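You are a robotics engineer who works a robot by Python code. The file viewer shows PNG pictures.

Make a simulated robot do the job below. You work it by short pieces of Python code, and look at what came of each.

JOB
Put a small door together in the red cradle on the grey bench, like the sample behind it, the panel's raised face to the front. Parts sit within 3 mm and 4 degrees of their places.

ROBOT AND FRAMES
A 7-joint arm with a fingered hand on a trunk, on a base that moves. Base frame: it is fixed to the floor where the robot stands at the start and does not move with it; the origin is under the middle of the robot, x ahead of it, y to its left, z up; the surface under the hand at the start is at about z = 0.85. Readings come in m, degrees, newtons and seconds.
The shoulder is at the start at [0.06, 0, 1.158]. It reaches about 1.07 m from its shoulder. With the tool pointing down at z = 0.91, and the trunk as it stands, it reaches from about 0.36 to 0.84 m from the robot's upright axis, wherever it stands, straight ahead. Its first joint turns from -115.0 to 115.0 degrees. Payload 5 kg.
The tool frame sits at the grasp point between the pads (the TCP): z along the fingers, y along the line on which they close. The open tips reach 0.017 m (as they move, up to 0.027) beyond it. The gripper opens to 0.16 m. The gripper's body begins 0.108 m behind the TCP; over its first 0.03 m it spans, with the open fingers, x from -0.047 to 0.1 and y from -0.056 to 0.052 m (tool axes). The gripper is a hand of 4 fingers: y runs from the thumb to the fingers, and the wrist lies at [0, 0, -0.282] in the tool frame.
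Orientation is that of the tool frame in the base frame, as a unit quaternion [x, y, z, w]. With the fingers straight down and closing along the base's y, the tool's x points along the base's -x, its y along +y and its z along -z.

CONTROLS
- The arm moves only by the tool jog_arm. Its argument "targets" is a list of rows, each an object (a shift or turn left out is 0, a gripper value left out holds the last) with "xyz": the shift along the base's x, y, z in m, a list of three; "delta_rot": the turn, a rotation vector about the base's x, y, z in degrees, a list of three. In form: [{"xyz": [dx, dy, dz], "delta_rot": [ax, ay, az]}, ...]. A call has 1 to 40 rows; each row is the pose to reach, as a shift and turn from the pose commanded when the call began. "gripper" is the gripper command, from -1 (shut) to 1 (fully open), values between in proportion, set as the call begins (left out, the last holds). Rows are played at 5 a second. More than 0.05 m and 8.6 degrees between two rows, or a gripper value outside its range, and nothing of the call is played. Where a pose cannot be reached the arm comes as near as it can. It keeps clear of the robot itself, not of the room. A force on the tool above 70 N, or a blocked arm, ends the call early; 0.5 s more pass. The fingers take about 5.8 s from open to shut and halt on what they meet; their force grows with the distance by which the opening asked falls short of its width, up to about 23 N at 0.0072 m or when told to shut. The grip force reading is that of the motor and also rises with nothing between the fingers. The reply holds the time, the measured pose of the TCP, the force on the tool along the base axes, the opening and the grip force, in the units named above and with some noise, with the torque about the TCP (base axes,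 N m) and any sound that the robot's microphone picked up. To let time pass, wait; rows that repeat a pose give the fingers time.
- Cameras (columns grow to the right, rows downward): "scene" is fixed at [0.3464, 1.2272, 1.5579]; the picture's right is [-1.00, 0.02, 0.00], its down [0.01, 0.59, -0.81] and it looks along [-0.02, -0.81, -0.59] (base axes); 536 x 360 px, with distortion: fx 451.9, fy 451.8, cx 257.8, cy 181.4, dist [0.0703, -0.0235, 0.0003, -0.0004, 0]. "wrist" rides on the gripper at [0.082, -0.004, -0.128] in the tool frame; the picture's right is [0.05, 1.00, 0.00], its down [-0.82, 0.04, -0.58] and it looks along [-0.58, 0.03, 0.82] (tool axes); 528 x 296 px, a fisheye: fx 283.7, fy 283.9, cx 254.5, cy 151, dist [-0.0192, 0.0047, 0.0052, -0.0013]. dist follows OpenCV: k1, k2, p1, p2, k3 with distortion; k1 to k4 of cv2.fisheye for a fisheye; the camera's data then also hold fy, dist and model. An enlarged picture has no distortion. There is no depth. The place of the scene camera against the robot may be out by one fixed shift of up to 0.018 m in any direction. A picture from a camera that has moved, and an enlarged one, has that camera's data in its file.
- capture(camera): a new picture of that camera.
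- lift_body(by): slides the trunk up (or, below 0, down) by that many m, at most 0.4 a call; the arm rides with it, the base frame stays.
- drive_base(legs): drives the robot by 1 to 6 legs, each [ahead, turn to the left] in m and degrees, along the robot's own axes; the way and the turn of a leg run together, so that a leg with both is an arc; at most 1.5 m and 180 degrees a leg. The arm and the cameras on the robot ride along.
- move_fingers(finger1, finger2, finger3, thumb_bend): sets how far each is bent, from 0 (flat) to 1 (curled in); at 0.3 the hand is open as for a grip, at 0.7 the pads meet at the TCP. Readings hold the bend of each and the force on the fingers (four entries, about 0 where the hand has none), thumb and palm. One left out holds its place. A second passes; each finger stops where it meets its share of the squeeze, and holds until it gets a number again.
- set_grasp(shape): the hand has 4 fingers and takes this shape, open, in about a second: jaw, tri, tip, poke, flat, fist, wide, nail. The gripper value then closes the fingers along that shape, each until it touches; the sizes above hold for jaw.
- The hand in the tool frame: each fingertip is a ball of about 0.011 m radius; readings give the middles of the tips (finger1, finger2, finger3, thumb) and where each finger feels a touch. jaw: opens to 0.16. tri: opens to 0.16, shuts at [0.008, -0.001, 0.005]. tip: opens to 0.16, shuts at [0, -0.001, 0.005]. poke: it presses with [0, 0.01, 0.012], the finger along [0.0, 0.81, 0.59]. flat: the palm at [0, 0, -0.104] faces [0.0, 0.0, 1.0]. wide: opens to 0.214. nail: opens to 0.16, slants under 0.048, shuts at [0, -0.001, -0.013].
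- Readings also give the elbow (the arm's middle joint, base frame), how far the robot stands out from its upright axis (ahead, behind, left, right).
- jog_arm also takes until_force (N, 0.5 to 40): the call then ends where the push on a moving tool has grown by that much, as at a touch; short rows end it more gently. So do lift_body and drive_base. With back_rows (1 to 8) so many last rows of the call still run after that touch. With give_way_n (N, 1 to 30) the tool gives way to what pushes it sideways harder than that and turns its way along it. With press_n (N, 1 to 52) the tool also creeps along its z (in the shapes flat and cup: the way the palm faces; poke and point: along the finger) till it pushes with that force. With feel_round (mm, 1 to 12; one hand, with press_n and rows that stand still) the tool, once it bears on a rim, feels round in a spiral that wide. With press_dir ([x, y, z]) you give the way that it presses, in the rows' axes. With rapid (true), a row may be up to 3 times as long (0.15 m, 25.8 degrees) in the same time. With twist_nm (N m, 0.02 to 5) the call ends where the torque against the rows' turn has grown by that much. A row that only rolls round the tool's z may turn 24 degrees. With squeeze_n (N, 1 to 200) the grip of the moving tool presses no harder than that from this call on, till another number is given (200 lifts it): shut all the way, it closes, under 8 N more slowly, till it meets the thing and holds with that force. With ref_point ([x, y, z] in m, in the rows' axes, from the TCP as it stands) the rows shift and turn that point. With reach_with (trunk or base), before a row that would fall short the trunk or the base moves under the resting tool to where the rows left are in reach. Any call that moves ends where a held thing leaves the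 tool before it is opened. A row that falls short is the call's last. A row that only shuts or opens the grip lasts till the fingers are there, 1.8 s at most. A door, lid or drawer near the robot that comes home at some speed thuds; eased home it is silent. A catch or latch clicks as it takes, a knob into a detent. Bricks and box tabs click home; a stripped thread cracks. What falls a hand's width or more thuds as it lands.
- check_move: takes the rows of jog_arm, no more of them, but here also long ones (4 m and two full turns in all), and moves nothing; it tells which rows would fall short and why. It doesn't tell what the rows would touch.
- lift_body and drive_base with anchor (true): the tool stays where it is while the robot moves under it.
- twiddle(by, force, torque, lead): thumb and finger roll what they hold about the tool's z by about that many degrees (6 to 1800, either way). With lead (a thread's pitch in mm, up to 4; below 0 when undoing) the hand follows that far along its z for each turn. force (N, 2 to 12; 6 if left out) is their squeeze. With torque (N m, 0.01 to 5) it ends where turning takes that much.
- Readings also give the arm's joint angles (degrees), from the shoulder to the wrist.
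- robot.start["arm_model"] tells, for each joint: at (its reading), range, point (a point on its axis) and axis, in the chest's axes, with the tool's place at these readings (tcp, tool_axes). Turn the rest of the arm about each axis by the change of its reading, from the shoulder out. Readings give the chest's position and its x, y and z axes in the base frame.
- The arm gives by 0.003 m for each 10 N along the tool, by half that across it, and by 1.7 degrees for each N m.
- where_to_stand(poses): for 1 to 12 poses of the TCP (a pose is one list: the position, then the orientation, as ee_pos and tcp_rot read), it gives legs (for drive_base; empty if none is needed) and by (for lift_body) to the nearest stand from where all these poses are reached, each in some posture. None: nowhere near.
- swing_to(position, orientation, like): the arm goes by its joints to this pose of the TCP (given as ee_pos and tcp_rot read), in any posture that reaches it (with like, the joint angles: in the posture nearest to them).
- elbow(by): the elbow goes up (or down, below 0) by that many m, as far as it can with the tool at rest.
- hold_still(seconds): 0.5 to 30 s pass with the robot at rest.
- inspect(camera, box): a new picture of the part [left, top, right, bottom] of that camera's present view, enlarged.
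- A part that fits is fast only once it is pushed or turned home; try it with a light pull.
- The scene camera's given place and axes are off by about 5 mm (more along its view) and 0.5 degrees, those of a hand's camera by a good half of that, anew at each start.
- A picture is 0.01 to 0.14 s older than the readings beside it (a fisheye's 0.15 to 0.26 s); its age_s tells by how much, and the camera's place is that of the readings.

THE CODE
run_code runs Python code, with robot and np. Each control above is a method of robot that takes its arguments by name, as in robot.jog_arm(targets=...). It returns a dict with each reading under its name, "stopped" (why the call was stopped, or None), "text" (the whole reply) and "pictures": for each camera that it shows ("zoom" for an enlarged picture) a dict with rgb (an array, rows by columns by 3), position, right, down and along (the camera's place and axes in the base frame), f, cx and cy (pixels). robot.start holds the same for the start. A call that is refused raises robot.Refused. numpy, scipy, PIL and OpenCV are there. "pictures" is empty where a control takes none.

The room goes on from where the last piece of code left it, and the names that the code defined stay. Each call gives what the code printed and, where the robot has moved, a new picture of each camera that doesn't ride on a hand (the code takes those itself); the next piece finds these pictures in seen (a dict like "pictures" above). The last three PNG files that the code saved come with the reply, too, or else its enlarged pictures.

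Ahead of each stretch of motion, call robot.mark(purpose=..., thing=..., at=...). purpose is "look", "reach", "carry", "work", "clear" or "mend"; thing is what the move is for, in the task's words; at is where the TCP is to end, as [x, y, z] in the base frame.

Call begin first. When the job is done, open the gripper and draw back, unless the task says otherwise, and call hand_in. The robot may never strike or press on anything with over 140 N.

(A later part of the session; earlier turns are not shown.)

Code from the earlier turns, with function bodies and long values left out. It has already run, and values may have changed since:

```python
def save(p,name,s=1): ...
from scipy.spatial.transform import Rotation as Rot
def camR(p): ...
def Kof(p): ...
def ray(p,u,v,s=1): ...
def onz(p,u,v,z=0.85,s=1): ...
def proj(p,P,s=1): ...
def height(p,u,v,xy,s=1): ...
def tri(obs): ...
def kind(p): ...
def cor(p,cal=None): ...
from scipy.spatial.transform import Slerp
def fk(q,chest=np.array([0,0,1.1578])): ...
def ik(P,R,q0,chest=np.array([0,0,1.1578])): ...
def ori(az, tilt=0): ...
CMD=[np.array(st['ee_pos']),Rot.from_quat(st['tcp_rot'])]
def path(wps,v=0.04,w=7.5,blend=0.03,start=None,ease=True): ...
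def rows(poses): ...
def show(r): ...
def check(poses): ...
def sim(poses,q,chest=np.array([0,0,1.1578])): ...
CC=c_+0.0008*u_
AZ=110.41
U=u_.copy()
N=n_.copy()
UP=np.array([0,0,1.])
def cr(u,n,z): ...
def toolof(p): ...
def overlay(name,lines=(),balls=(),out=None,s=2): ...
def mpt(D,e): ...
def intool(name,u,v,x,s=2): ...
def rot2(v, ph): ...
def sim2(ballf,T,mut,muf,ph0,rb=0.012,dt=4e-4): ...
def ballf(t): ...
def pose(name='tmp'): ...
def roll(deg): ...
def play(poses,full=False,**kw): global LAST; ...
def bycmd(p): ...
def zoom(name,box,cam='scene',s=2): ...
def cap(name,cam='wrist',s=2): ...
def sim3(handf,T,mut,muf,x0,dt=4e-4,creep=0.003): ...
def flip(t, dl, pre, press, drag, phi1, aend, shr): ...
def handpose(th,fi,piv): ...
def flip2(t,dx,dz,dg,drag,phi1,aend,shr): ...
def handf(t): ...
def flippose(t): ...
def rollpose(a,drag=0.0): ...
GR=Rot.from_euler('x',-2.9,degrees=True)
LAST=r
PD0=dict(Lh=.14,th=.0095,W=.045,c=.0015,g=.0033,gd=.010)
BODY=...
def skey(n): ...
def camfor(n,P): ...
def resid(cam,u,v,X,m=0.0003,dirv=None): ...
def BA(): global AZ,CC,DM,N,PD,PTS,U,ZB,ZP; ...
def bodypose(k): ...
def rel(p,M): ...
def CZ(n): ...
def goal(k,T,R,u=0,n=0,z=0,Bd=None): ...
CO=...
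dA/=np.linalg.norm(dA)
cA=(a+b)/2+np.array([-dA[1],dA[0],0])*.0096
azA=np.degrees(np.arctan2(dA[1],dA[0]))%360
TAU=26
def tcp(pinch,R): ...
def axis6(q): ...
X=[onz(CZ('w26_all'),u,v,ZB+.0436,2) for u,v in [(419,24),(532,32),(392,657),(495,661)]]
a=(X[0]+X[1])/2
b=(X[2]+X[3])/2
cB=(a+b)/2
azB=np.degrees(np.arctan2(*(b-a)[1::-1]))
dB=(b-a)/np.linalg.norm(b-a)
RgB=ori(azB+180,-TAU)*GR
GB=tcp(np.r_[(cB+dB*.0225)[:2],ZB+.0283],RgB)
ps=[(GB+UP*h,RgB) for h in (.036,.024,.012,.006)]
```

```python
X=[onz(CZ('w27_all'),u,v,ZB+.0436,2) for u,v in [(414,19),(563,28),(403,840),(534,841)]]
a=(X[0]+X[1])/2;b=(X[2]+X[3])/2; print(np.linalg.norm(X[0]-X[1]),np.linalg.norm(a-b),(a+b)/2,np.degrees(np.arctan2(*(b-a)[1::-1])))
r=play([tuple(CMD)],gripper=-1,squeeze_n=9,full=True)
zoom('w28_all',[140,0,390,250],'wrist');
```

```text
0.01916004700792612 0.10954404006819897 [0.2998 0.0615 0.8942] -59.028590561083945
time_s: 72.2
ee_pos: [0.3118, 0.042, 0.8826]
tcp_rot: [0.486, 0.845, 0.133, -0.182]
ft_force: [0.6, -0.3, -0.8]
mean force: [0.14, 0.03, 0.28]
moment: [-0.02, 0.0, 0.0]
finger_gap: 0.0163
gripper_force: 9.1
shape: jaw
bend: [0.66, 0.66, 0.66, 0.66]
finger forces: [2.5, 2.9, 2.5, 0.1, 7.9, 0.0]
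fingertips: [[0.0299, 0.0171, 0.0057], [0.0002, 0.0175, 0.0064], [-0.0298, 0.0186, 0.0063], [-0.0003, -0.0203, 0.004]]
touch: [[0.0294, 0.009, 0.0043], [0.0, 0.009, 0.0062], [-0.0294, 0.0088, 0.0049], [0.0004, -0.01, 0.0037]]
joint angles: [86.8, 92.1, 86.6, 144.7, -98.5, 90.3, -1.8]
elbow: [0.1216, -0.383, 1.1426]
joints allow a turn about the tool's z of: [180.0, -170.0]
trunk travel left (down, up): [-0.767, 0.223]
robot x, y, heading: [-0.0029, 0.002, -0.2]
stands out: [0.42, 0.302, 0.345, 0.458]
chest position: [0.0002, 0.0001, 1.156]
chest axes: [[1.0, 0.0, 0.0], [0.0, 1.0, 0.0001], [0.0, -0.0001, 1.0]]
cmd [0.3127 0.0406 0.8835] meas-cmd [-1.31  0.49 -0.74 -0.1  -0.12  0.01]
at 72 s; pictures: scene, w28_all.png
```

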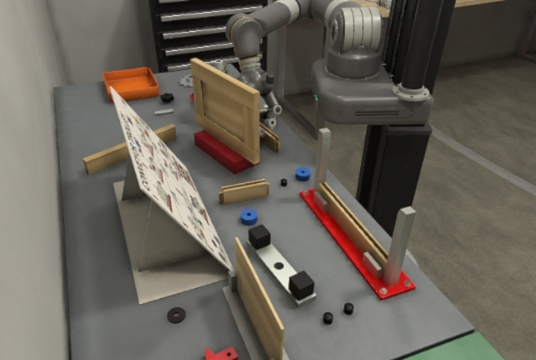

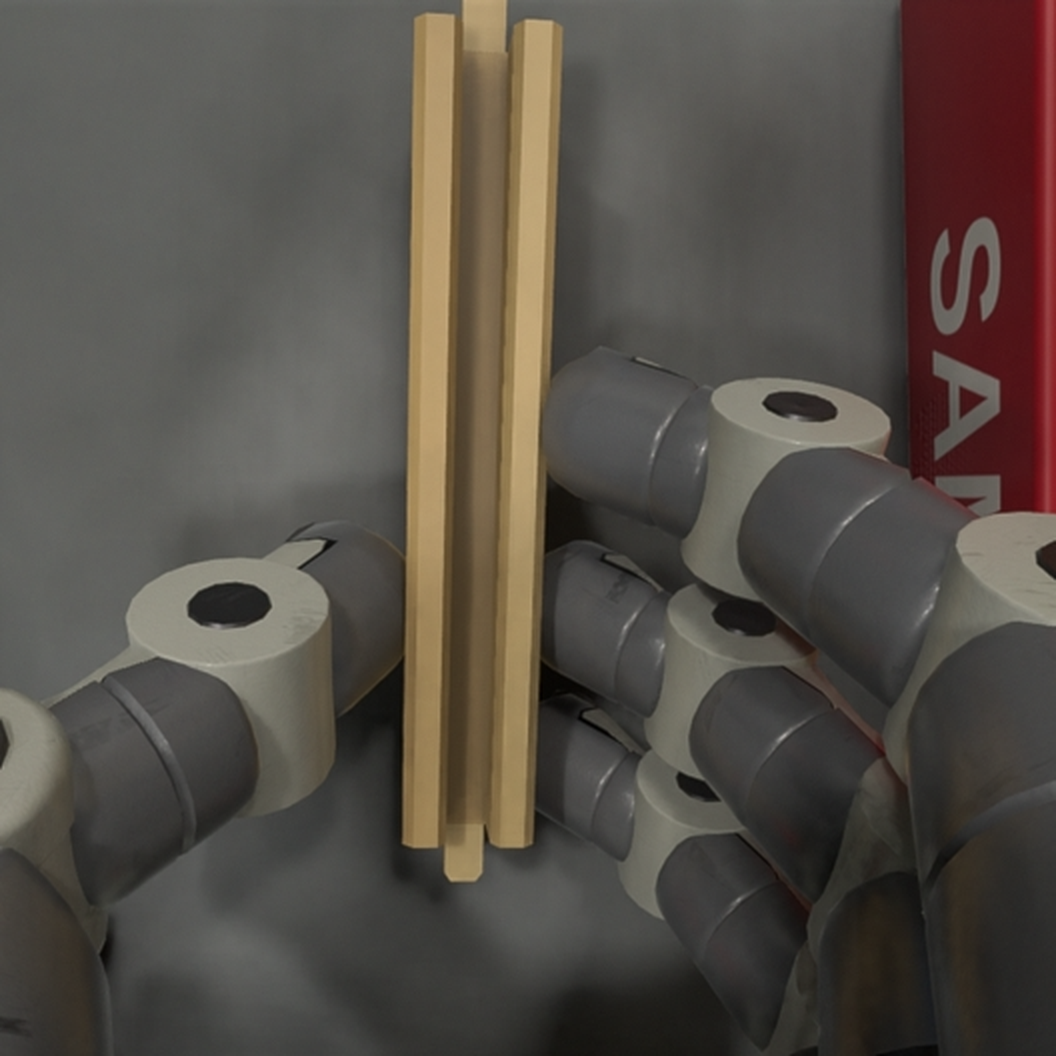

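```python
RpR=ori(AZ,90-TAU)*GR; PR=tcp(cr(-.1403+.0283,0,ZP+.045+.055+.0225),RpR)
robot.mark(purpose='carry',thing='first short bar of the door',at=[float(x) for x in PR])
full=path([(GB+UP*.12,RgB),([.29,.09,1.135],ori(120,-24)*GR),([.25,.30,1.155],ori(115,5)*GR),(PR+UP*.13+U*.05+N*.02,ori(AZ,42)*GR),(PR+UP*.035+U*.008,RpR)],v=0.03,w=6.5); print(len(full)); check(full)
k=int(np.argmin([np.linalg.norm(p-[.275,.17,1.145]) for p,_ in full])); print(k,full[k][0])
r=play(full[:k+1],full=True); rest=full[k+1:]
zoom('w29_all',[140,0,390,250],'wrist');
```

```text
27
every row is in reach
fingertips at the last pose, as now bent (base frame): [[0.173, 0.391, 0.991], [0.178, 0.379, 1.018], [0.183, 0.367, 1.045], [0.142, 0.366, 1.018]]
11 [0.276  0.1638 1.142 ]
time_s: 75.1
ee_pos: [0.2747, 0.1641, 1.1435]
tcp_rot: [0.512, 0.851, 0.078, -0.089]
ft_force: [0.7, -0.8, 0.1]
moment: [0.01, -0.02, 0.03]
finger_gap: 0.0162
gripper_force: 9.3
shape: jaw
bend: [0.66, 0.66, 0.66, 0.66]
finger forces: [2.4, 2.9, 2.4, 0.0, 7.8, 0.0]
fingertips: [[0.0299, 0.0171, 0.0057], [0.0002, 0.0175, 0.0064], [-0.0298, 0.0186, 0.0063], [-0.0003, -0.0203, 0.004]]
touch: [[0.0302, 0.0087, 0.0063], [0.0007, 0.0087, 0.0055], [-0.0296, 0.0091, 0.0054], [0.0, -0.0102, 0.0038]]
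joint angles: [61.5, 65.1, 131.3, 136.3, -69.4, 100.5, 28.0]
elbow: [0.2502, -0.2839, 1.3455]
joints allow a turn about the tool's z of: [180.0, -200.0]
trunk travel left (down, up): [-0.767, 0.223]
robot x, y, heading: [-0.0029, 0.002, -0.2]
stands out: [0.36, 0.302, 0.345, 0.356]
chest position: [0.0012, -0.0001, 1.1586]
chest axes: [[1.0, -0.0001, -0.0002], [0.0001, 1.0, 0.0001], [0.0002, -0.0001, 1.0]]
cmd [0.276  0.1638 1.142 ] meas-cmd [-2.13 -0.25  1.15  0.19 -0.44 -0.06]
at 75 s; pictures: scene, w29_all.png
```

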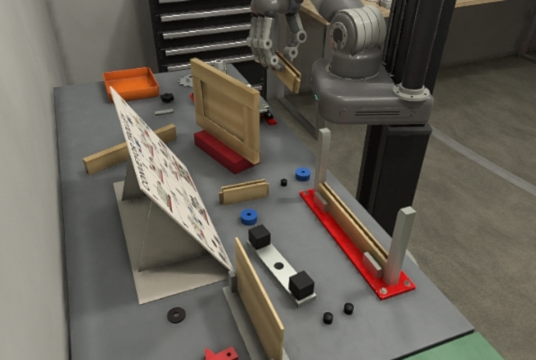

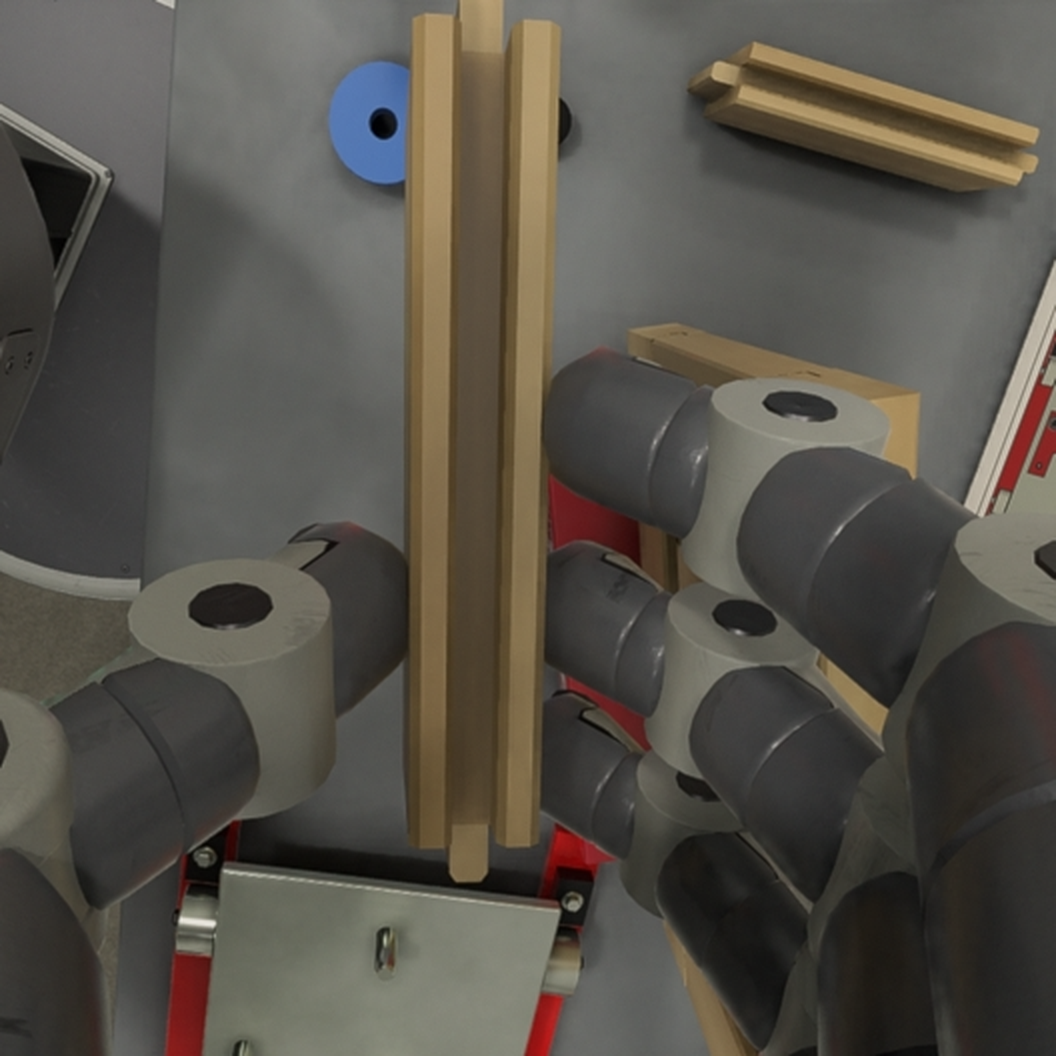

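```python
r=play(rest[:8]); rest=rest[8:]
```

```text
{'stopped': None, 'time_s': 77.5, 'ee_pos': [0.1978, 0.3698, 1.1304], 'tcp_rot': [0.537, 0.811, -0.108, 0.203], 'ft_force': [-0.1, -0.6, -0.3], 'moment': [0.04, -0.01, 0.03], 'finger_gap': 0.0162, 'gripper_force': 9.2, 'bend': [0.66, 0.66, 0.66, 0.66], 'finger forces': [2.4, 3.0, 2.5, 0.0, 7.7, 0.1], 'fingertips': [[0.0299, 0.0171, 0.0057], [0.0002, 0.0175, 0.0064], [-0.0298, 0.0186, 0.0063], [-0.0003, -0.0203, 0.004]], 'joint angles': [-22.3, 30.1, 75.4, 105.3, -75.8, 117.7, 45.6], 'elbow': [0.2326, 0.1123, 1.487], 'chest position': [0.0008, -0.0001, 1.1588]}
cmd [0.1997 0.3714 1.1319] meas-cmd [-2.99 -2.3  -1.27 -0.07 -0.02  0.25]
at 77 s; pictures: scene
```

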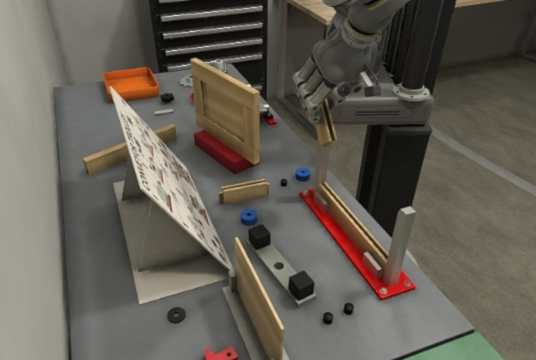

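```python
Bc=np.c_[U,N,UP]
corn=[RpR.inv().apply(cr(-.1403+w,0,ZP+.1+s)-PR) for w in (0,.045) for s in (-.065,0,.065)]
for p_,r_ in rest: 
    X=np.array([Bc.T@(p_+r_.apply(c)-CC) for c in corn]); print(X[:3].round(3).tolist())
r=play(rest,full=True)
cap('w30'); zoom('z30',[270,60,500,260]); zoom('z30b',[280,125,385,195]);
```

```text
[[-0.077, 0.029, 0.17], [-0.11, 0.03, 0.226], [-0.144, 0.031, 0.281]]
[[-0.069, 0.023, 0.158], [-0.096, 0.023, 0.217], [-0.124, 0.024, 0.276]]
[[-0.073, 0.017, 0.141], [-0.094, 0.017, 0.202], [-0.115, 0.017, 0.264]]
[[-0.09, 0.011, 0.118], [-0.104, 0.011, 0.181], [-0.118, 0.011, 0.245]]
[[-0.111, 0.006, 0.093], [-0.118, 0.006, 0.158], [-0.125, 0.006, 0.223]]
[[-0.125, 0.002, 0.078], [-0.128, 0.002, 0.143], [-0.13, 0.002, 0.208]]
[[-0.132, -0.0, 0.07], [-0.132, -0.0, 0.135], [-0.132, -0.0, 0.2]]
time_s: 79.4
ee_pos: [0.1598, 0.3764, 1.0191]
tcp_rot: [0.473, 0.705, -0.283, 0.447]
ft_force: [0.2, 0.2, -0.2]
moment: [0.01, 0.04, -0.02]
finger_gap: 0.0162
gripper_force: 8.9
shape: jaw
bend: [0.66, 0.66, 0.66, 0.66]
finger forces: [2.4, 3.1, 2.3, 0.1, 7.8, 0.0]
fingertips: [[0.0299, 0.0171, 0.0057], [0.0002, 0.0175, 0.0064], [-0.0298, 0.0186, 0.0063], [-0.0003, -0.0203, 0.004]]
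touch: [[0.0304, 0.0094, 0.0064], [0.0009, 0.0093, 0.0062], [-0.0296, 0.0092, 0.0052], [0.0003, -0.0106, 0.0046]]
joint angles: [-67.8, 50.8, 32.4, 90.0, -94.8, 148.5, 30.2]
elbow: [0.1607, 0.3051, 1.3755]
joints allow a turn about the tool's z of: [140.0, -200.0]
trunk travel left (down, up): [-0.767, 0.223]
robot x, y, heading: [-0.0029, 0.002, -0.2]
stands out: [0.302, 0.302, 0.675, 0.345]
chest position: [0.0011, -0.0, 1.1588]
chest axes: [[1.0, 0.0, -0.0001], [0.0, 1.0, 0.0001], [0.0001, -0.0001, 1.0]]
cmd [0.1594 0.3766 1.0203] meas-cmd [-1.05 -0.02 -0.95 -0.05  0.17  0.12]
at 79 s; pictures: scene, w30.png, z30.png, z30b.png
```

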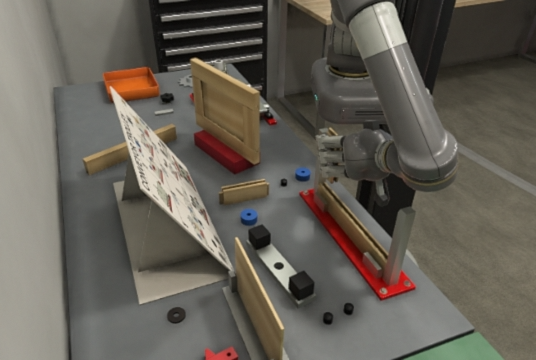

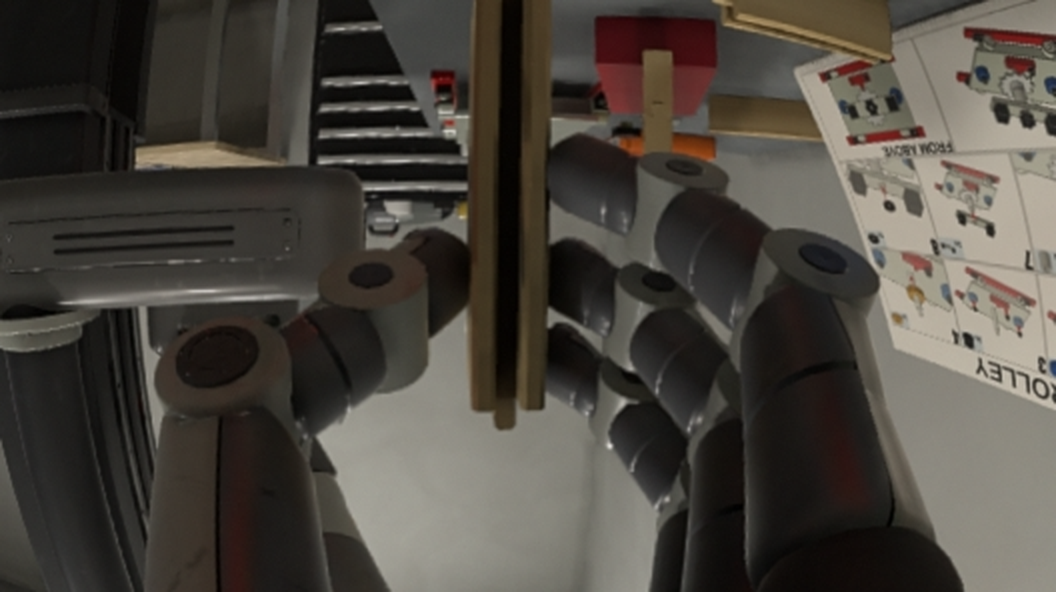

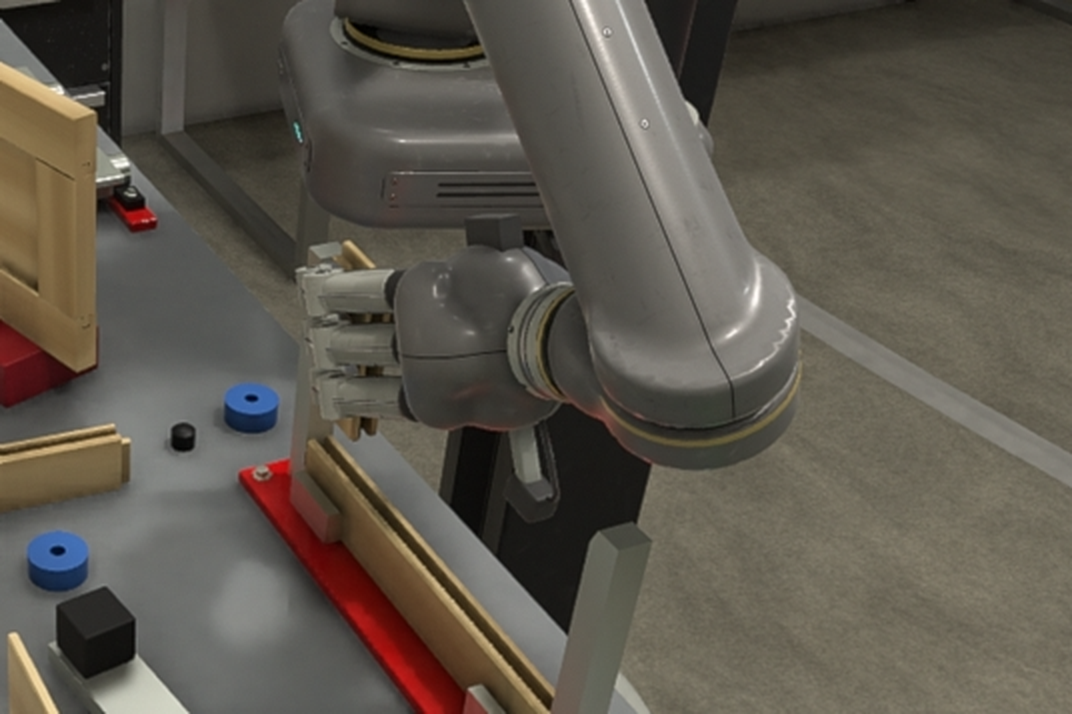

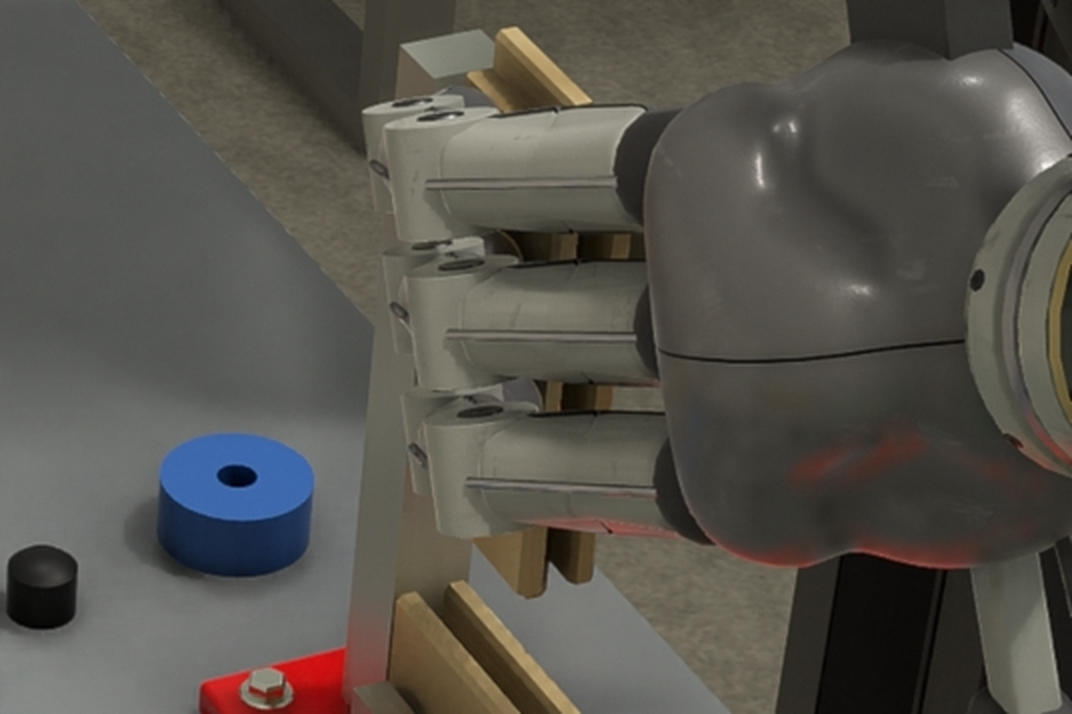

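```python
zoom('z30c',[290,124,386,188],s=2); zoom('w30_f',[205,0,305,60],'wrist'); zoom('w30_b',[215,160,295,240],'wrist');
```

```text
at 79 s; pictures: z30c.png, w30_f.png, w30_b.png
```

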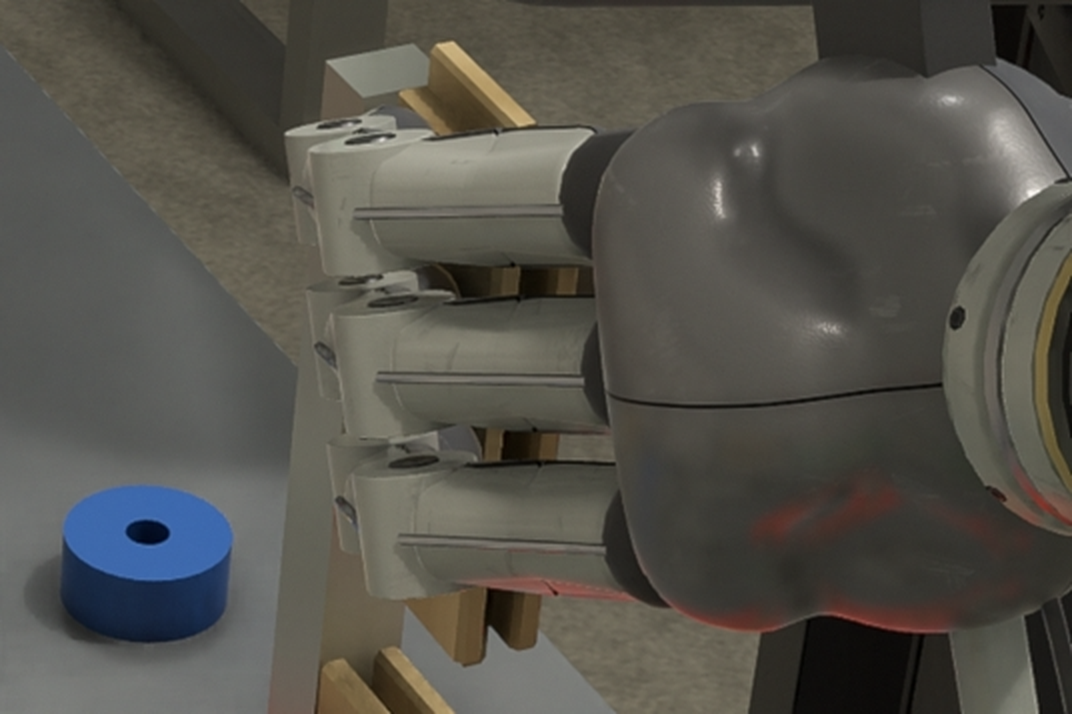

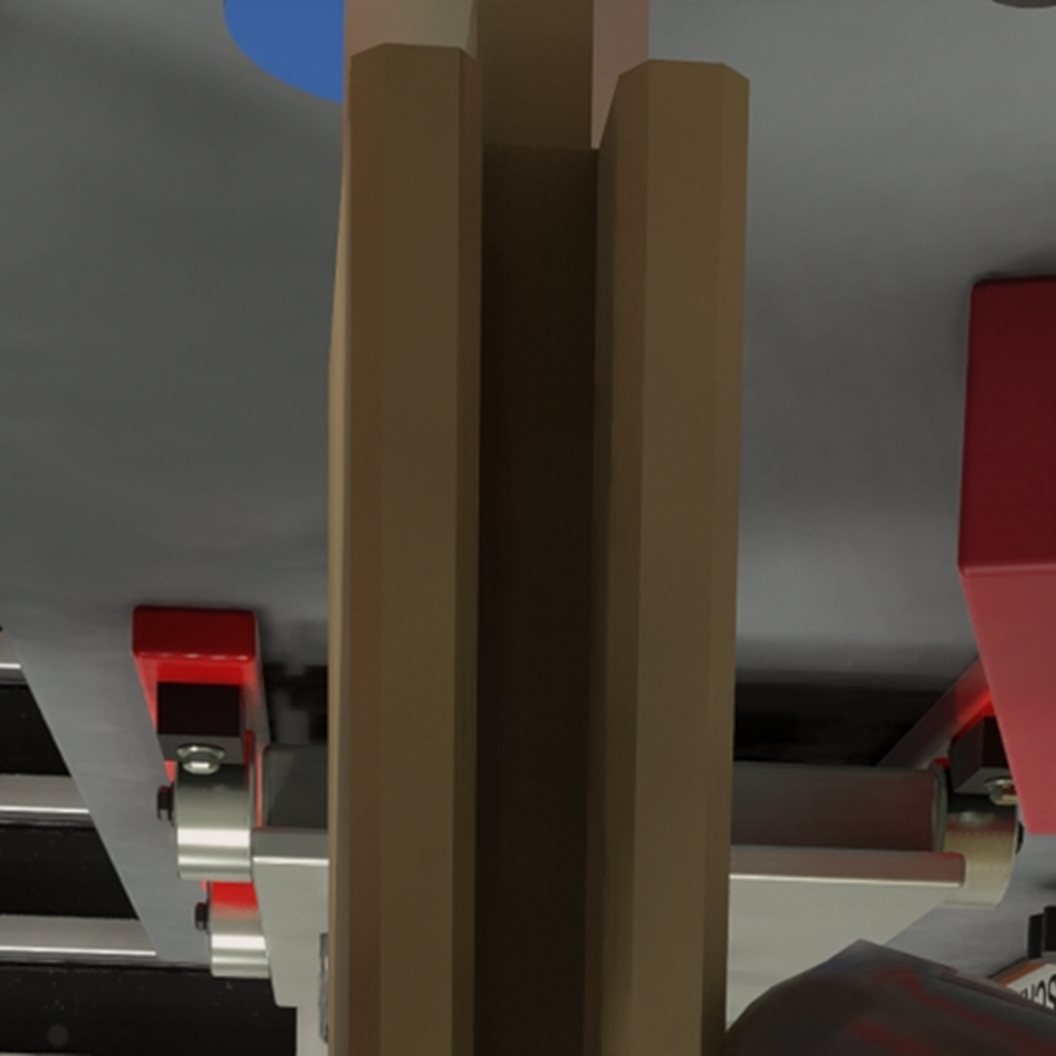

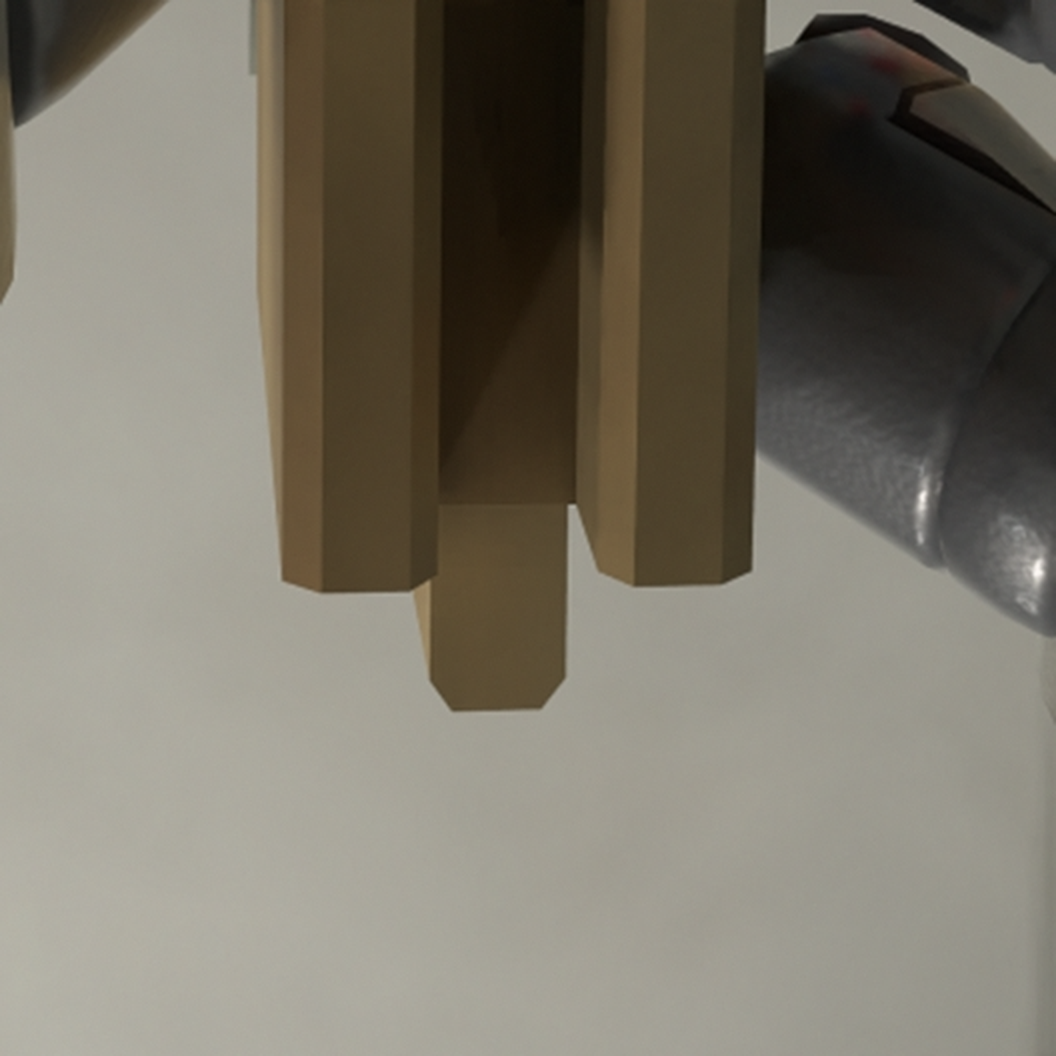

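```python
PD0.update(Lr=.110,tl=.0093,tt=.003,tc=.0011)
import inspect as _i
COL=[('w30_f',344,20,'-up0,-np,.06',2),('w30_f',648,20,'-up0,np,.06',2)]
CO+=[('w30_b',249,75,'-up0-.005,-np,hp')]
_resid=resid
LINES={}
def addline(n,u,v,e,ax): CO.append((n,u,v,e)); LINES[(u,v)]=ax
for o in COL: addline(*o)
def resid(cam,u,v,X,m=0.0003,dirv=None):
    if dirv is None and (u,v) in LINES: dirv=np.c_[U,N,UP][:,LINES[(u,v)]]
    return _resid(cam,u,v,X,m,dirv)
BODY['r30']=dict(p=cr(-.132,0,ZP+.08),obs=[('w30_f',352,57,'W-c,-th,0'),('w30_f',749,80,'W-c,th,0'),('w30_f',386,43,'W,-th+c,0'),('w30_f',723,63,'W,th-c,0'),('w30_f',598,150,'W-gd,g,0'),('w30_f',329,500,'.001,-th,.01',2),
('w30_b',281,579,'W-c,-th,Lr'),('w30_b',752,571,'W-c,th,Lr'),('w30_b',322,593,'W,-th+c,Lr'),('w30_b',723,584,'W,th-c,Lr'),('w30_b',576,503,'W-gd,g,Lr'),('w30_b',453,711,'W-gd,-tt+tc,Lr+tl'),('w30_b',542,709,'W-gd,tt-tc,Lr+tl'),('w30_b',257,200,'.001,-th,Lr-.005',2),
('z30c',453,659,'W-c,th,0'),('z30c',464,666,'W,th-c,0'),('z30c',534,645,'W,-th+c,0'),('z30c',399,92,'.0005,th-.0005,Lr'),('z30c',435,44,'0,tt-tc,Lr+tl'),('z30c',453,41,'0,-tt+tc,Lr+tl')])
BA(); print(rel(*bodypose('r30')))
```

```text
chi2 90.4 n 314 par 141 [(1.7, "(('z24f', 481, 272, '-Lh,th,W-c'), 's24')"), (1.7, "(('z24n', 240, 172, '.04,th,.001', 0), 's24')"), (2.0, "(('z30c', 464, 666, 'W,th-c,0'), 'r30')"), (2.7, "('z_crR', 403, 415, '-uj1,nj1,0')")]
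{'scene': array([ 0.0051,  0.0051,  0.0082,  0.003 , -0.0041, -0.0015]), 'wrist': array([-0.0005, -0.002 ,  0.0008, -0.0017, -0.0012, -0.0012])} 0.8506141577602779
{'cx': 0.1242, 'cy': 0.4698, 'yaw': 1.9282, 'zp': 0.8606, 'uj0': 0.0853, 'uj1': 0.1352, 'nj0': 0.01, 'nj1': 0.022, 'hj': 0.0239, 'up0': 0.1409, 'up1': 0.1609, 'np': 0.01, 'hp': 0.1824} 110.4762159534518
{'Lh': 0.1402, 'th': 0.0096, 'W': 0.0453, 'c': 0.0015, 'g': 0.0033, 'gd': 0.01, 'Lr': 0.1101, 'tl': 0.0092, 'tt': 0.003, 'tc': 0.0011}
station [0.382  0.2827 1.2995] [ 0.1 -0.  -0.2] [-0.07 -0.04 -0.  ]
station [ 0.6239 -0.0346  1.0816] [-0.  -0.4 -0.3] [-0.01  0.01 -0.02]
station [0.0866 0.5446 1.2185] [0.4 0.4 0.2] [-0.04 -0.05 -0.  ]
station [ 0.6542 -0.1118  1.0291] [-0.3  0.1 -0.1] [-0.02  0.    0.02]
station [0.0892 0.5432 1.0467] [-0.7 -0.4 -0.1] [-0.01  0.02  0.03]
station [0.0982 0.5135 1.0019] [0.3 0.1 0. ] [ 0.05 -0.01  0.04]
(array([-132.18,   -1.08,   80.25]), array([ 0.69,  0.04, -1.55]))
at 79 s; pictures: none, as the robot has not moved
```

```python
TG,RG=goal('r30',*CMD,u=-.1404,n=.0002,z=.0452); print(TG)
ps=[((CMD[0]+TG+UP*.028)/2,Slerp([0,1],Rot.concatenate([CMD[1],RG]))(.5))]+[(TG+UP*h,RG) for h in (.026,.021,.016,.012,.009,.006,.003,.001,-.001,-.0025,-.004,-.005)]
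r=play(ps,until_force=7,full=True)
zoom('z31c',[285,140,381,204]); zoom('w31_f',[195,0,315,40],'wrist'); zoom('z31',[270,60,500,260]);
```

```text
[0.1618 0.3688 0.9853]
time_s: 82.6
ee_pos: [0.1609, 0.3695, 0.9831]
tcp_rot: [0.465, 0.708, -0.276, 0.454]
ft_force: [0.3, 0.6, -0.5]
moment: [0.01, 0.01, -0.01]
finger_gap: 0.016
gripper_force: 9.2
shape: jaw
bend: [0.67, 0.67, 0.67, 0.66]
finger forces: [2.4, 3.0, 2.2, 0.0, 7.7, 0.0]
fingertips: [[0.0298, 0.0167, 0.0066], [-0.0002, 0.017, 0.0057], [-0.0299, 0.0171, 0.0064], [0.0, -0.021, 0.0036]]
touch: [[0.0305, 0.009, 0.005], [-0.0003, 0.0087, 0.0058], [-0.0307, 0.0083, 0.0049], [0.0, -0.0104, 0.0053]]
joint angles: [-66.6, 54.6, 34.3, 91.6, -93.6, 143.3, 37.5]
elbow: [0.1738, 0.3173, 1.3577]
joints allow a turn about the tool's z of: [140.0, -210.0]
trunk travel left (down, up): [-0.767, 0.223]
robot x, y, heading: [-0.0029, 0.002, -0.2]
stands out: [0.302, 0.302, 0.668, 0.345]
chest position: [0.0011, 0.0004, 1.1587]
chest axes: [[1.0, 0.0, -0.0001], [0.0, 1.0, -0.0004], [0.0001, 0.0004, 1.0]]
stopped in row 13: the force on the tool changed by as much as was asked; the commanded pose now lies on the row's line, as far along as the tool got
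cmd [0.1618 0.3688 0.9835] meas-cmd [-1.95  0.96  0.    0.21 -0.1  -0.02]
at 83 s; pictures: scene, z31c.png, w31_f.png, z31.png
```

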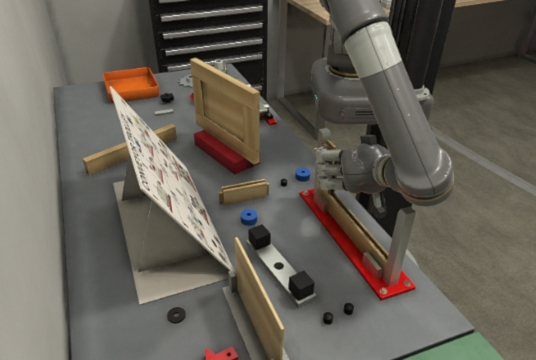

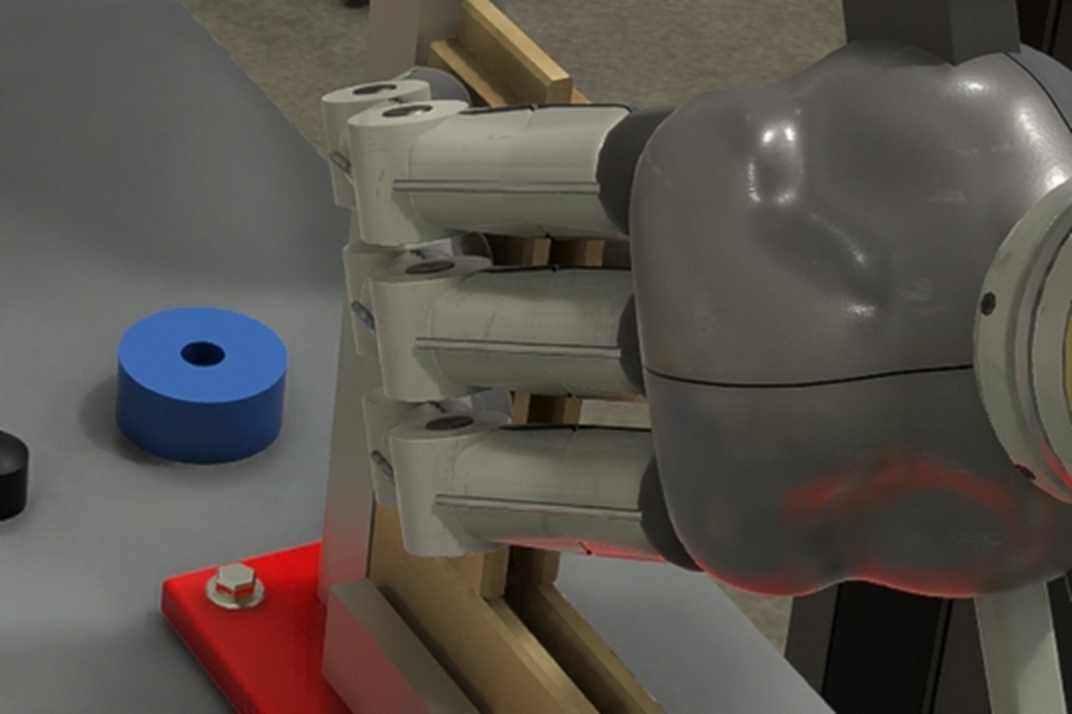

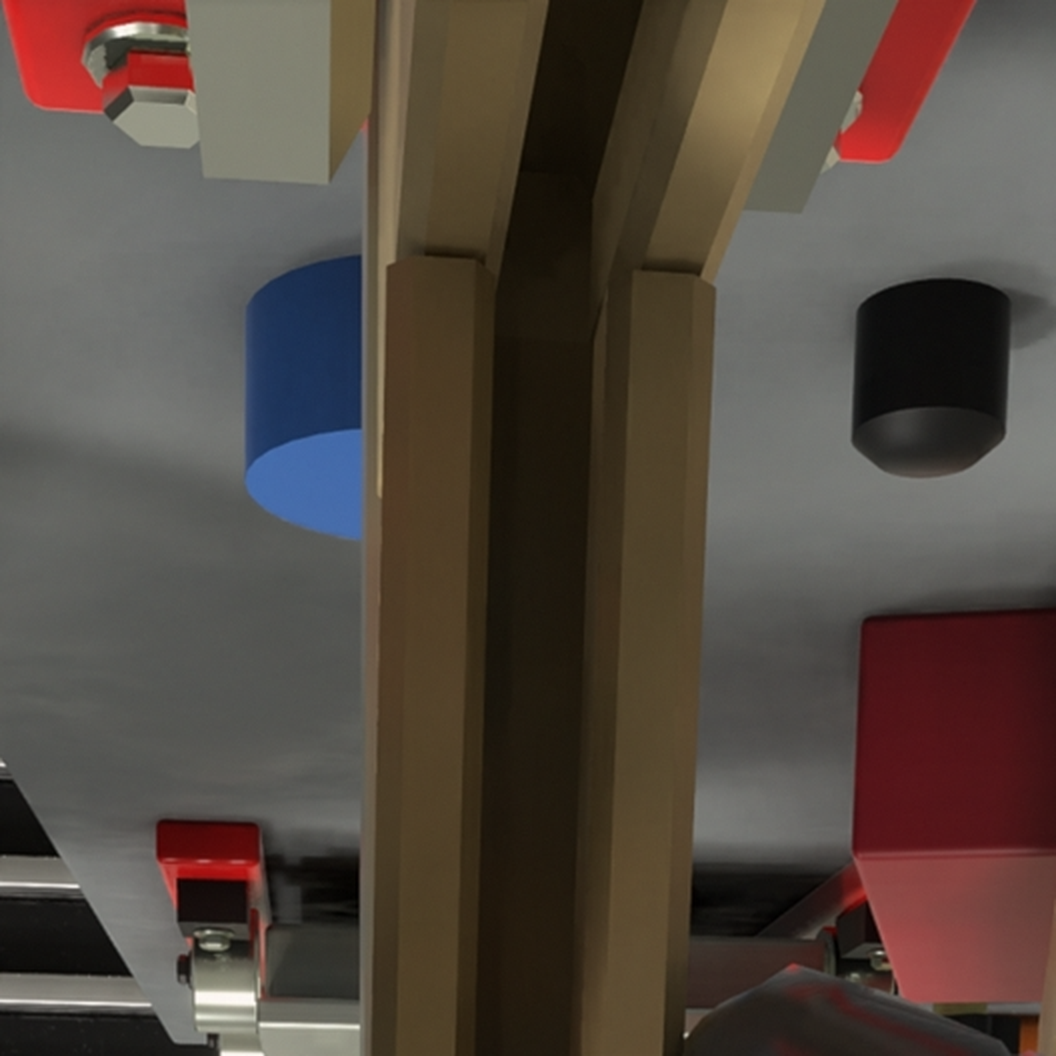

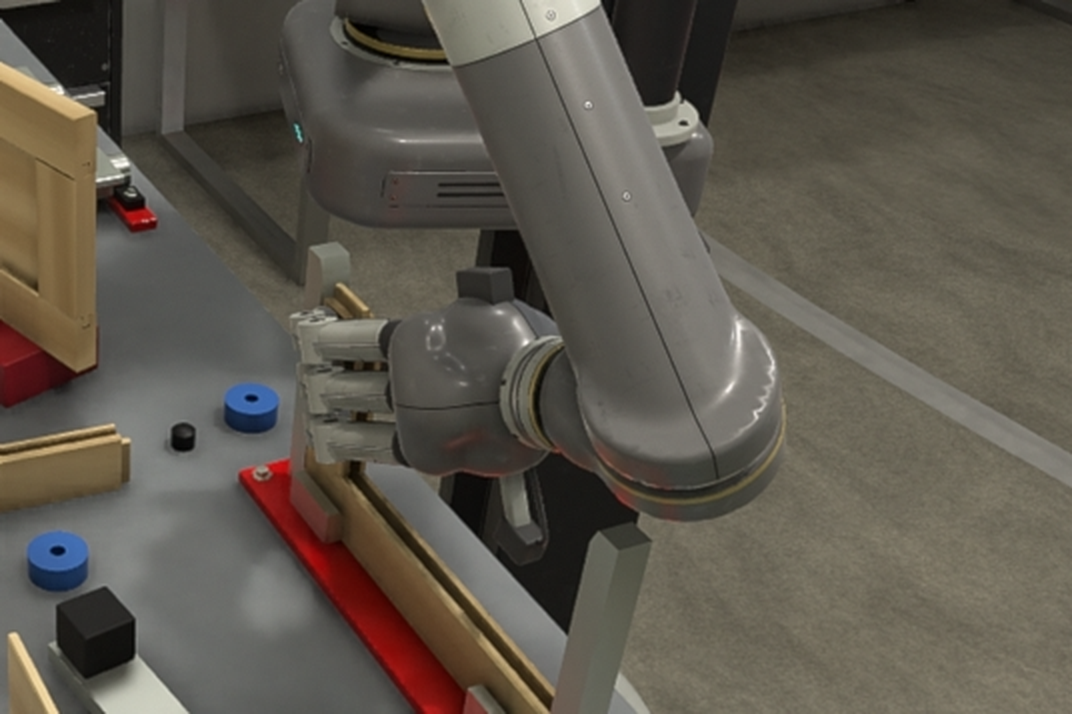

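```python
CO+=[('w31_f',203,177,'-uj1,-nj1,hj'),('w31_f',801,212,'-uj1,nj1,hj')]
BODY['r31']=dict(p=cr(-.14,0,ZP+.045),obs=[('w31_f',386,267,'W-c,-th,0'),('w31_f',715,286,'W-c,th,0'),('w31_f',688,1000,'W-c,th,.04',2),('w31_f',375,1000,'W-c,-th,.04',2),('z31c',430,42,'.0005,th-.0005,Lr'),('z31c',479,591,'W-c,th,0'),('z31c',554,79,'W-gd,tt-tc,Lr+tl')])
BA(); print(rel(*bodypose('r31')))
print('sample top corner',tri([ray(CZ('z_sample'),611,238,2),ray(CZ('w29_all'),920,392,2)]), tri([ray(CZ('z_sample'),643,616,2),ray(CZ('w29_all'),628,330,2)]))
print('railA',tri([ray(CZ('z_railA'),733,210,2),ray(CZ('w29_all'),753,42,2)]),tri([ray(CZ('z_railA'),217,312,2),ray(CZ('w29_all'),1038,127,2)]))
```

```text
chi2 99.3 n 336 par 153 [(1.7, "(('z31c', 479, 591, 'W-c,th,0'), 'r31')"), (1.8, "(('z24f', 481, 272, '-Lh,th,W-c'), 's24')"), (1.9, "(('z30c', 464, 666, 'W,th-c,0'), 'r30')"), (2.5, "('z_crR', 403, 415, '-uj1,nj1,0')")]
{'scene': array([ 0.0045,  0.0053,  0.0085,  0.0032, -0.0038, -0.0013]), 'wrist': array([-0.0005, -0.0019,  0.0008, -0.0013, -0.0012, -0.0007])} 0.850655730681687
{'cx': 0.1244, 'cy': 0.4698, 'yaw': 1.9275, 'zp': 0.8606, 'uj0': 0.0853, 'uj1': 0.1353, 'nj0': 0.01, 'nj1': 0.022, 'hj': 0.024, 'up0': 0.1409, 'up1': 0.1609, 'np': 0.01, 'hp': 0.1823} 110.43868059874984
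{'Lh': 0.1402, 'th': 0.0095, 'W': 0.0453, 'c': 0.0015, 'g': 0.0033, 'gd': 0.01, 'Lr': 0.1102, 'tl': 0.0092, 'tt': 0.003, 'tc': 0.0011}
station [0.382  0.2827 1.2995] [ 0.2 -0.1 -0.3] [-0.09 -0.06  0.  ]
station [ 0.6239 -0.0346  1.0816] [-0.  -0.4 -0.3] [-0.01  0.02 -0.02]
station [0.0866 0.5446 1.2185] [0.6 0.4 0.1] [-0.07 -0.05  0.01]
station [ 0.6542 -0.1118  1.0291] [-0.3  0.1 -0.1] [-0.02  0.    0.02]
station [0.0892 0.5432 1.0467] [-0.5 -0.4 -0.1] [-0.02  0.02  0.03]
station [0.0982 0.5135 1.0019] [ 0.4  0.2 -0.1] [0.03 0.01 0.04]
station [0.0971 0.5041 0.9649] [-0.7  0.   0.3] [ 0.09 -0.03  0.02]
(array([-140.42,    0.56,   45.66]), array([-0.9 , -0.18,  1.52]))
sample top corner (array([0.3383, 0.2336, 1.0914]), [np.float64(0.0007901741545328657), np.float64(0.000790174154532827)]) (array([0.3241, 0.2245, 0.8912]), [np.float64(0.000661650908045434), np.float64(0.000661650908045399)])
railA (array([0.3083, 0.3244, 0.8963]), [np.float64(0.0005360694682285649), np.float64(0.0005360694682286118)]) (array([0.4131, 0.3568, 0.8957]), [np.float64(0.0004636947417123574), np.float64(0.0004636947417123625)])
at 83 s; pictures: none, as the robot has not moved
```

```python
RgA=ori(azA,TAU)*GR; GA=tcp(np.r_[(cA+dA*.0225)[:2],ZB+.0283],RgA); yA=np.array([dA[1],-dA[0],0]); print(yA)
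c0=CMD[0].copy()
ps=path([(c0+UP*.04+U*.012,CMD[1]),(c0+UP*.105+U*.03,ori(AZ,50)*GR),([.27,.385,1.10],ori(165,33)*GR),(GA+UP*.17+yA*.02+np.array([.01,0,0]),RgA),(GA+UP*.09+yA*.005,RgA),(GA+UP*.045+yA*.002,RgA)],v=0.03,w=7,blend=.02); print(len(ps)); check(ps)
# clearance of hand points to post top, rail top and sample corner
HP=[([0,-.061,-.052],.015),([0,-.04,-.018],.014),([0,-.03,.004],.015),([.03,.028,.006],.014),([-.03,.028,.006],.014),([.03,.056,-.054],.018),([-.03,.056,-.054],.018),([.087,-.004,-.138],.022),([0,0,-.135],.06),([-.055,0,-.13],.02),([0,0,-.2],.035),([0,0,-.24],.042),([0,0,-.282],.05)]
def boxd(x,c,B,h): return np.linalg.norm(np.maximum(np.abs(B.T@(x-c))-h,0))
ds=np.array([.61,-.792,0]); ds/=np.linalg.norm(ds); Bs=np.c_[ds,[-ds[1],ds[0],0],UP]
OB={'postR':(cr(-.151,0,ZP+.091),Bc,np.array([.01,.01,.0915])),'postL':(cr(.151,0,ZP+.091),Bc,np.array([.01,.01,.0915])),'railR':(cr(-.118,0,ZP+.1),Bc,np.array([.023,.0096,.065])),
'sample':(np.array([.3383,.2336,.99])+ds*.14-Bs[:,1]*.0096,Bs,np.array([.1405,.0096,.102]))}
def clear(ps,pts=HP,ob=None):
    for k,(c,B,h) in (ob or OB).items():
        dd=[min((boxd(p+r.apply(x),c,B,h)-rad,j) for j,(x,rad) in enumerate(pts)) for p,r in ps]; i=int(np.argmin([a for a,_ in dd])); print(k,round(dd[i][0],4),'row',i,'pt',dd[i][1])
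clear(ps)
```

```text
[-0.2926  0.9562  0.    ]
22
every row is in reach
fingertips at the last pose, as now bent (base frame): [[0.309, 0.335, 0.911], [0.335, 0.343, 0.925], [0.361, 0.351, 0.938], [0.346, 0.307, 0.925]]
postR 0.0131 row 0 pt 4
postL 0.0233 row 0 pt 11
railR 0.0045 row 0 pt 3
sample 0.0095 row 21 pt 0
at 83 s; pictures: scene
```

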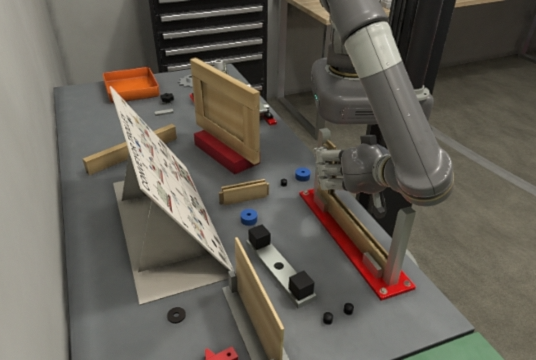

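```python
robot.mark(purpose='clear',thing='first short bar of the door',at=[float(x) for x in c0])
r=play([tuple(CMD)],gripper=-1+2*0.034/0.16)
robot.mark(purpose='reach',thing='second short bar of the door',at=[float(x) for x in GA])
k=int(np.argmin([abs(p[2]-1.0)+np.linalg.norm((p-GA)[:2]) for p,_ in ps])); print(k,ps[k][0])
r=play(ps[:k+1],full=True); print(axis6(r['joint angles']))
cap('w32'); zoom('z32',[180,20,400,220]);
```

```text
{'stopped': None, 'time_s': 83.7, 'ee_pos': [0.1609, 0.3695, 0.9832], 'tcp_rot': [0.465, 0.708, -0.275, 0.454], 'ft_force': [0.1, 0.3, 0.0], 'moment': [0.0, -0.01, 0.01], 'finger_gap': 0.0327, 'gripper_force': 0.1, 'bend': [0.62, 0.62, 0.62, 0.62], 'finger forces': [0.0, 0.1, 0.0, 0.1, 0.0, 0.1], 'fingertips': [[0.0308, 0.027, 0.0057], [0.0007, 0.0279, 0.0063], [-0.0294, 0.0274, 0.0059], [-0.0007, -0.0289, 0.0035]], 'joint angles': [-66.6, 54.6, 34.3, 91.6, -93.6, 143.3, 37.4], 'elbow': [0.1738, 0.3173, 1.3577], 'chest position': [0.001, 0.0003, 1.1587]}
cmd [0.1618 0.3688 0.9835] meas-cmd [-1.97  0.92  0.16  0.17 -0.08 -0.01]
18 [0.3387 0.3312 0.9872]
time_s: 88.0
ee_pos: [0.3354, 0.3328, 0.988]
tcp_rot: [-0.151, 0.962, 0.058, 0.219]
ft_force: [-1.0, 1.0, 0.4]
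moment: [-0.01, 0.0, -0.02]
finger_gap: 0.0329
gripper_force: 0.0
shape: jaw
bend: [0.62, 0.62, 0.62, 0.62]
finger forces: [0.1, 0.0, 0.0, 0.0, 0.0, 0.0]
fingertips: [[0.0308, 0.027, 0.0057], [0.0007, 0.0279, 0.0063], [-0.0294, 0.0274, 0.0059], [0.0003, -0.0303, 0.0044]]
joint angles: [-3.5, 8.0, 58.6, 140.8, -68.5, 29.5, -0.6]
elbow: [0.1316, 0.0379, 1.5372]
joints allow a turn about the tool's z of: [170.0, -170.0]
trunk travel left (down, up): [-0.767, 0.223]
robot x, y, heading: [-0.0029, 0.002, -0.2]
stands out: [0.371, 0.302, 0.408, 0.345]
chest position: [0.0005, 0.0007, 1.1584]
chest axes: [[1.0, 0.0, 0.0004], [0.0, 1.0, -0.0003], [-0.0004, 0.0003, 1.0]]
cmd [0.3387 0.3312 0.9872] meas-cmd [-2.93  0.96  1.41 -0.05 -0.08 -0.09]
[-0.5451 -0.1312 -0.828 ]
at 88 s; pictures: scene, w32.png, z32.png
```

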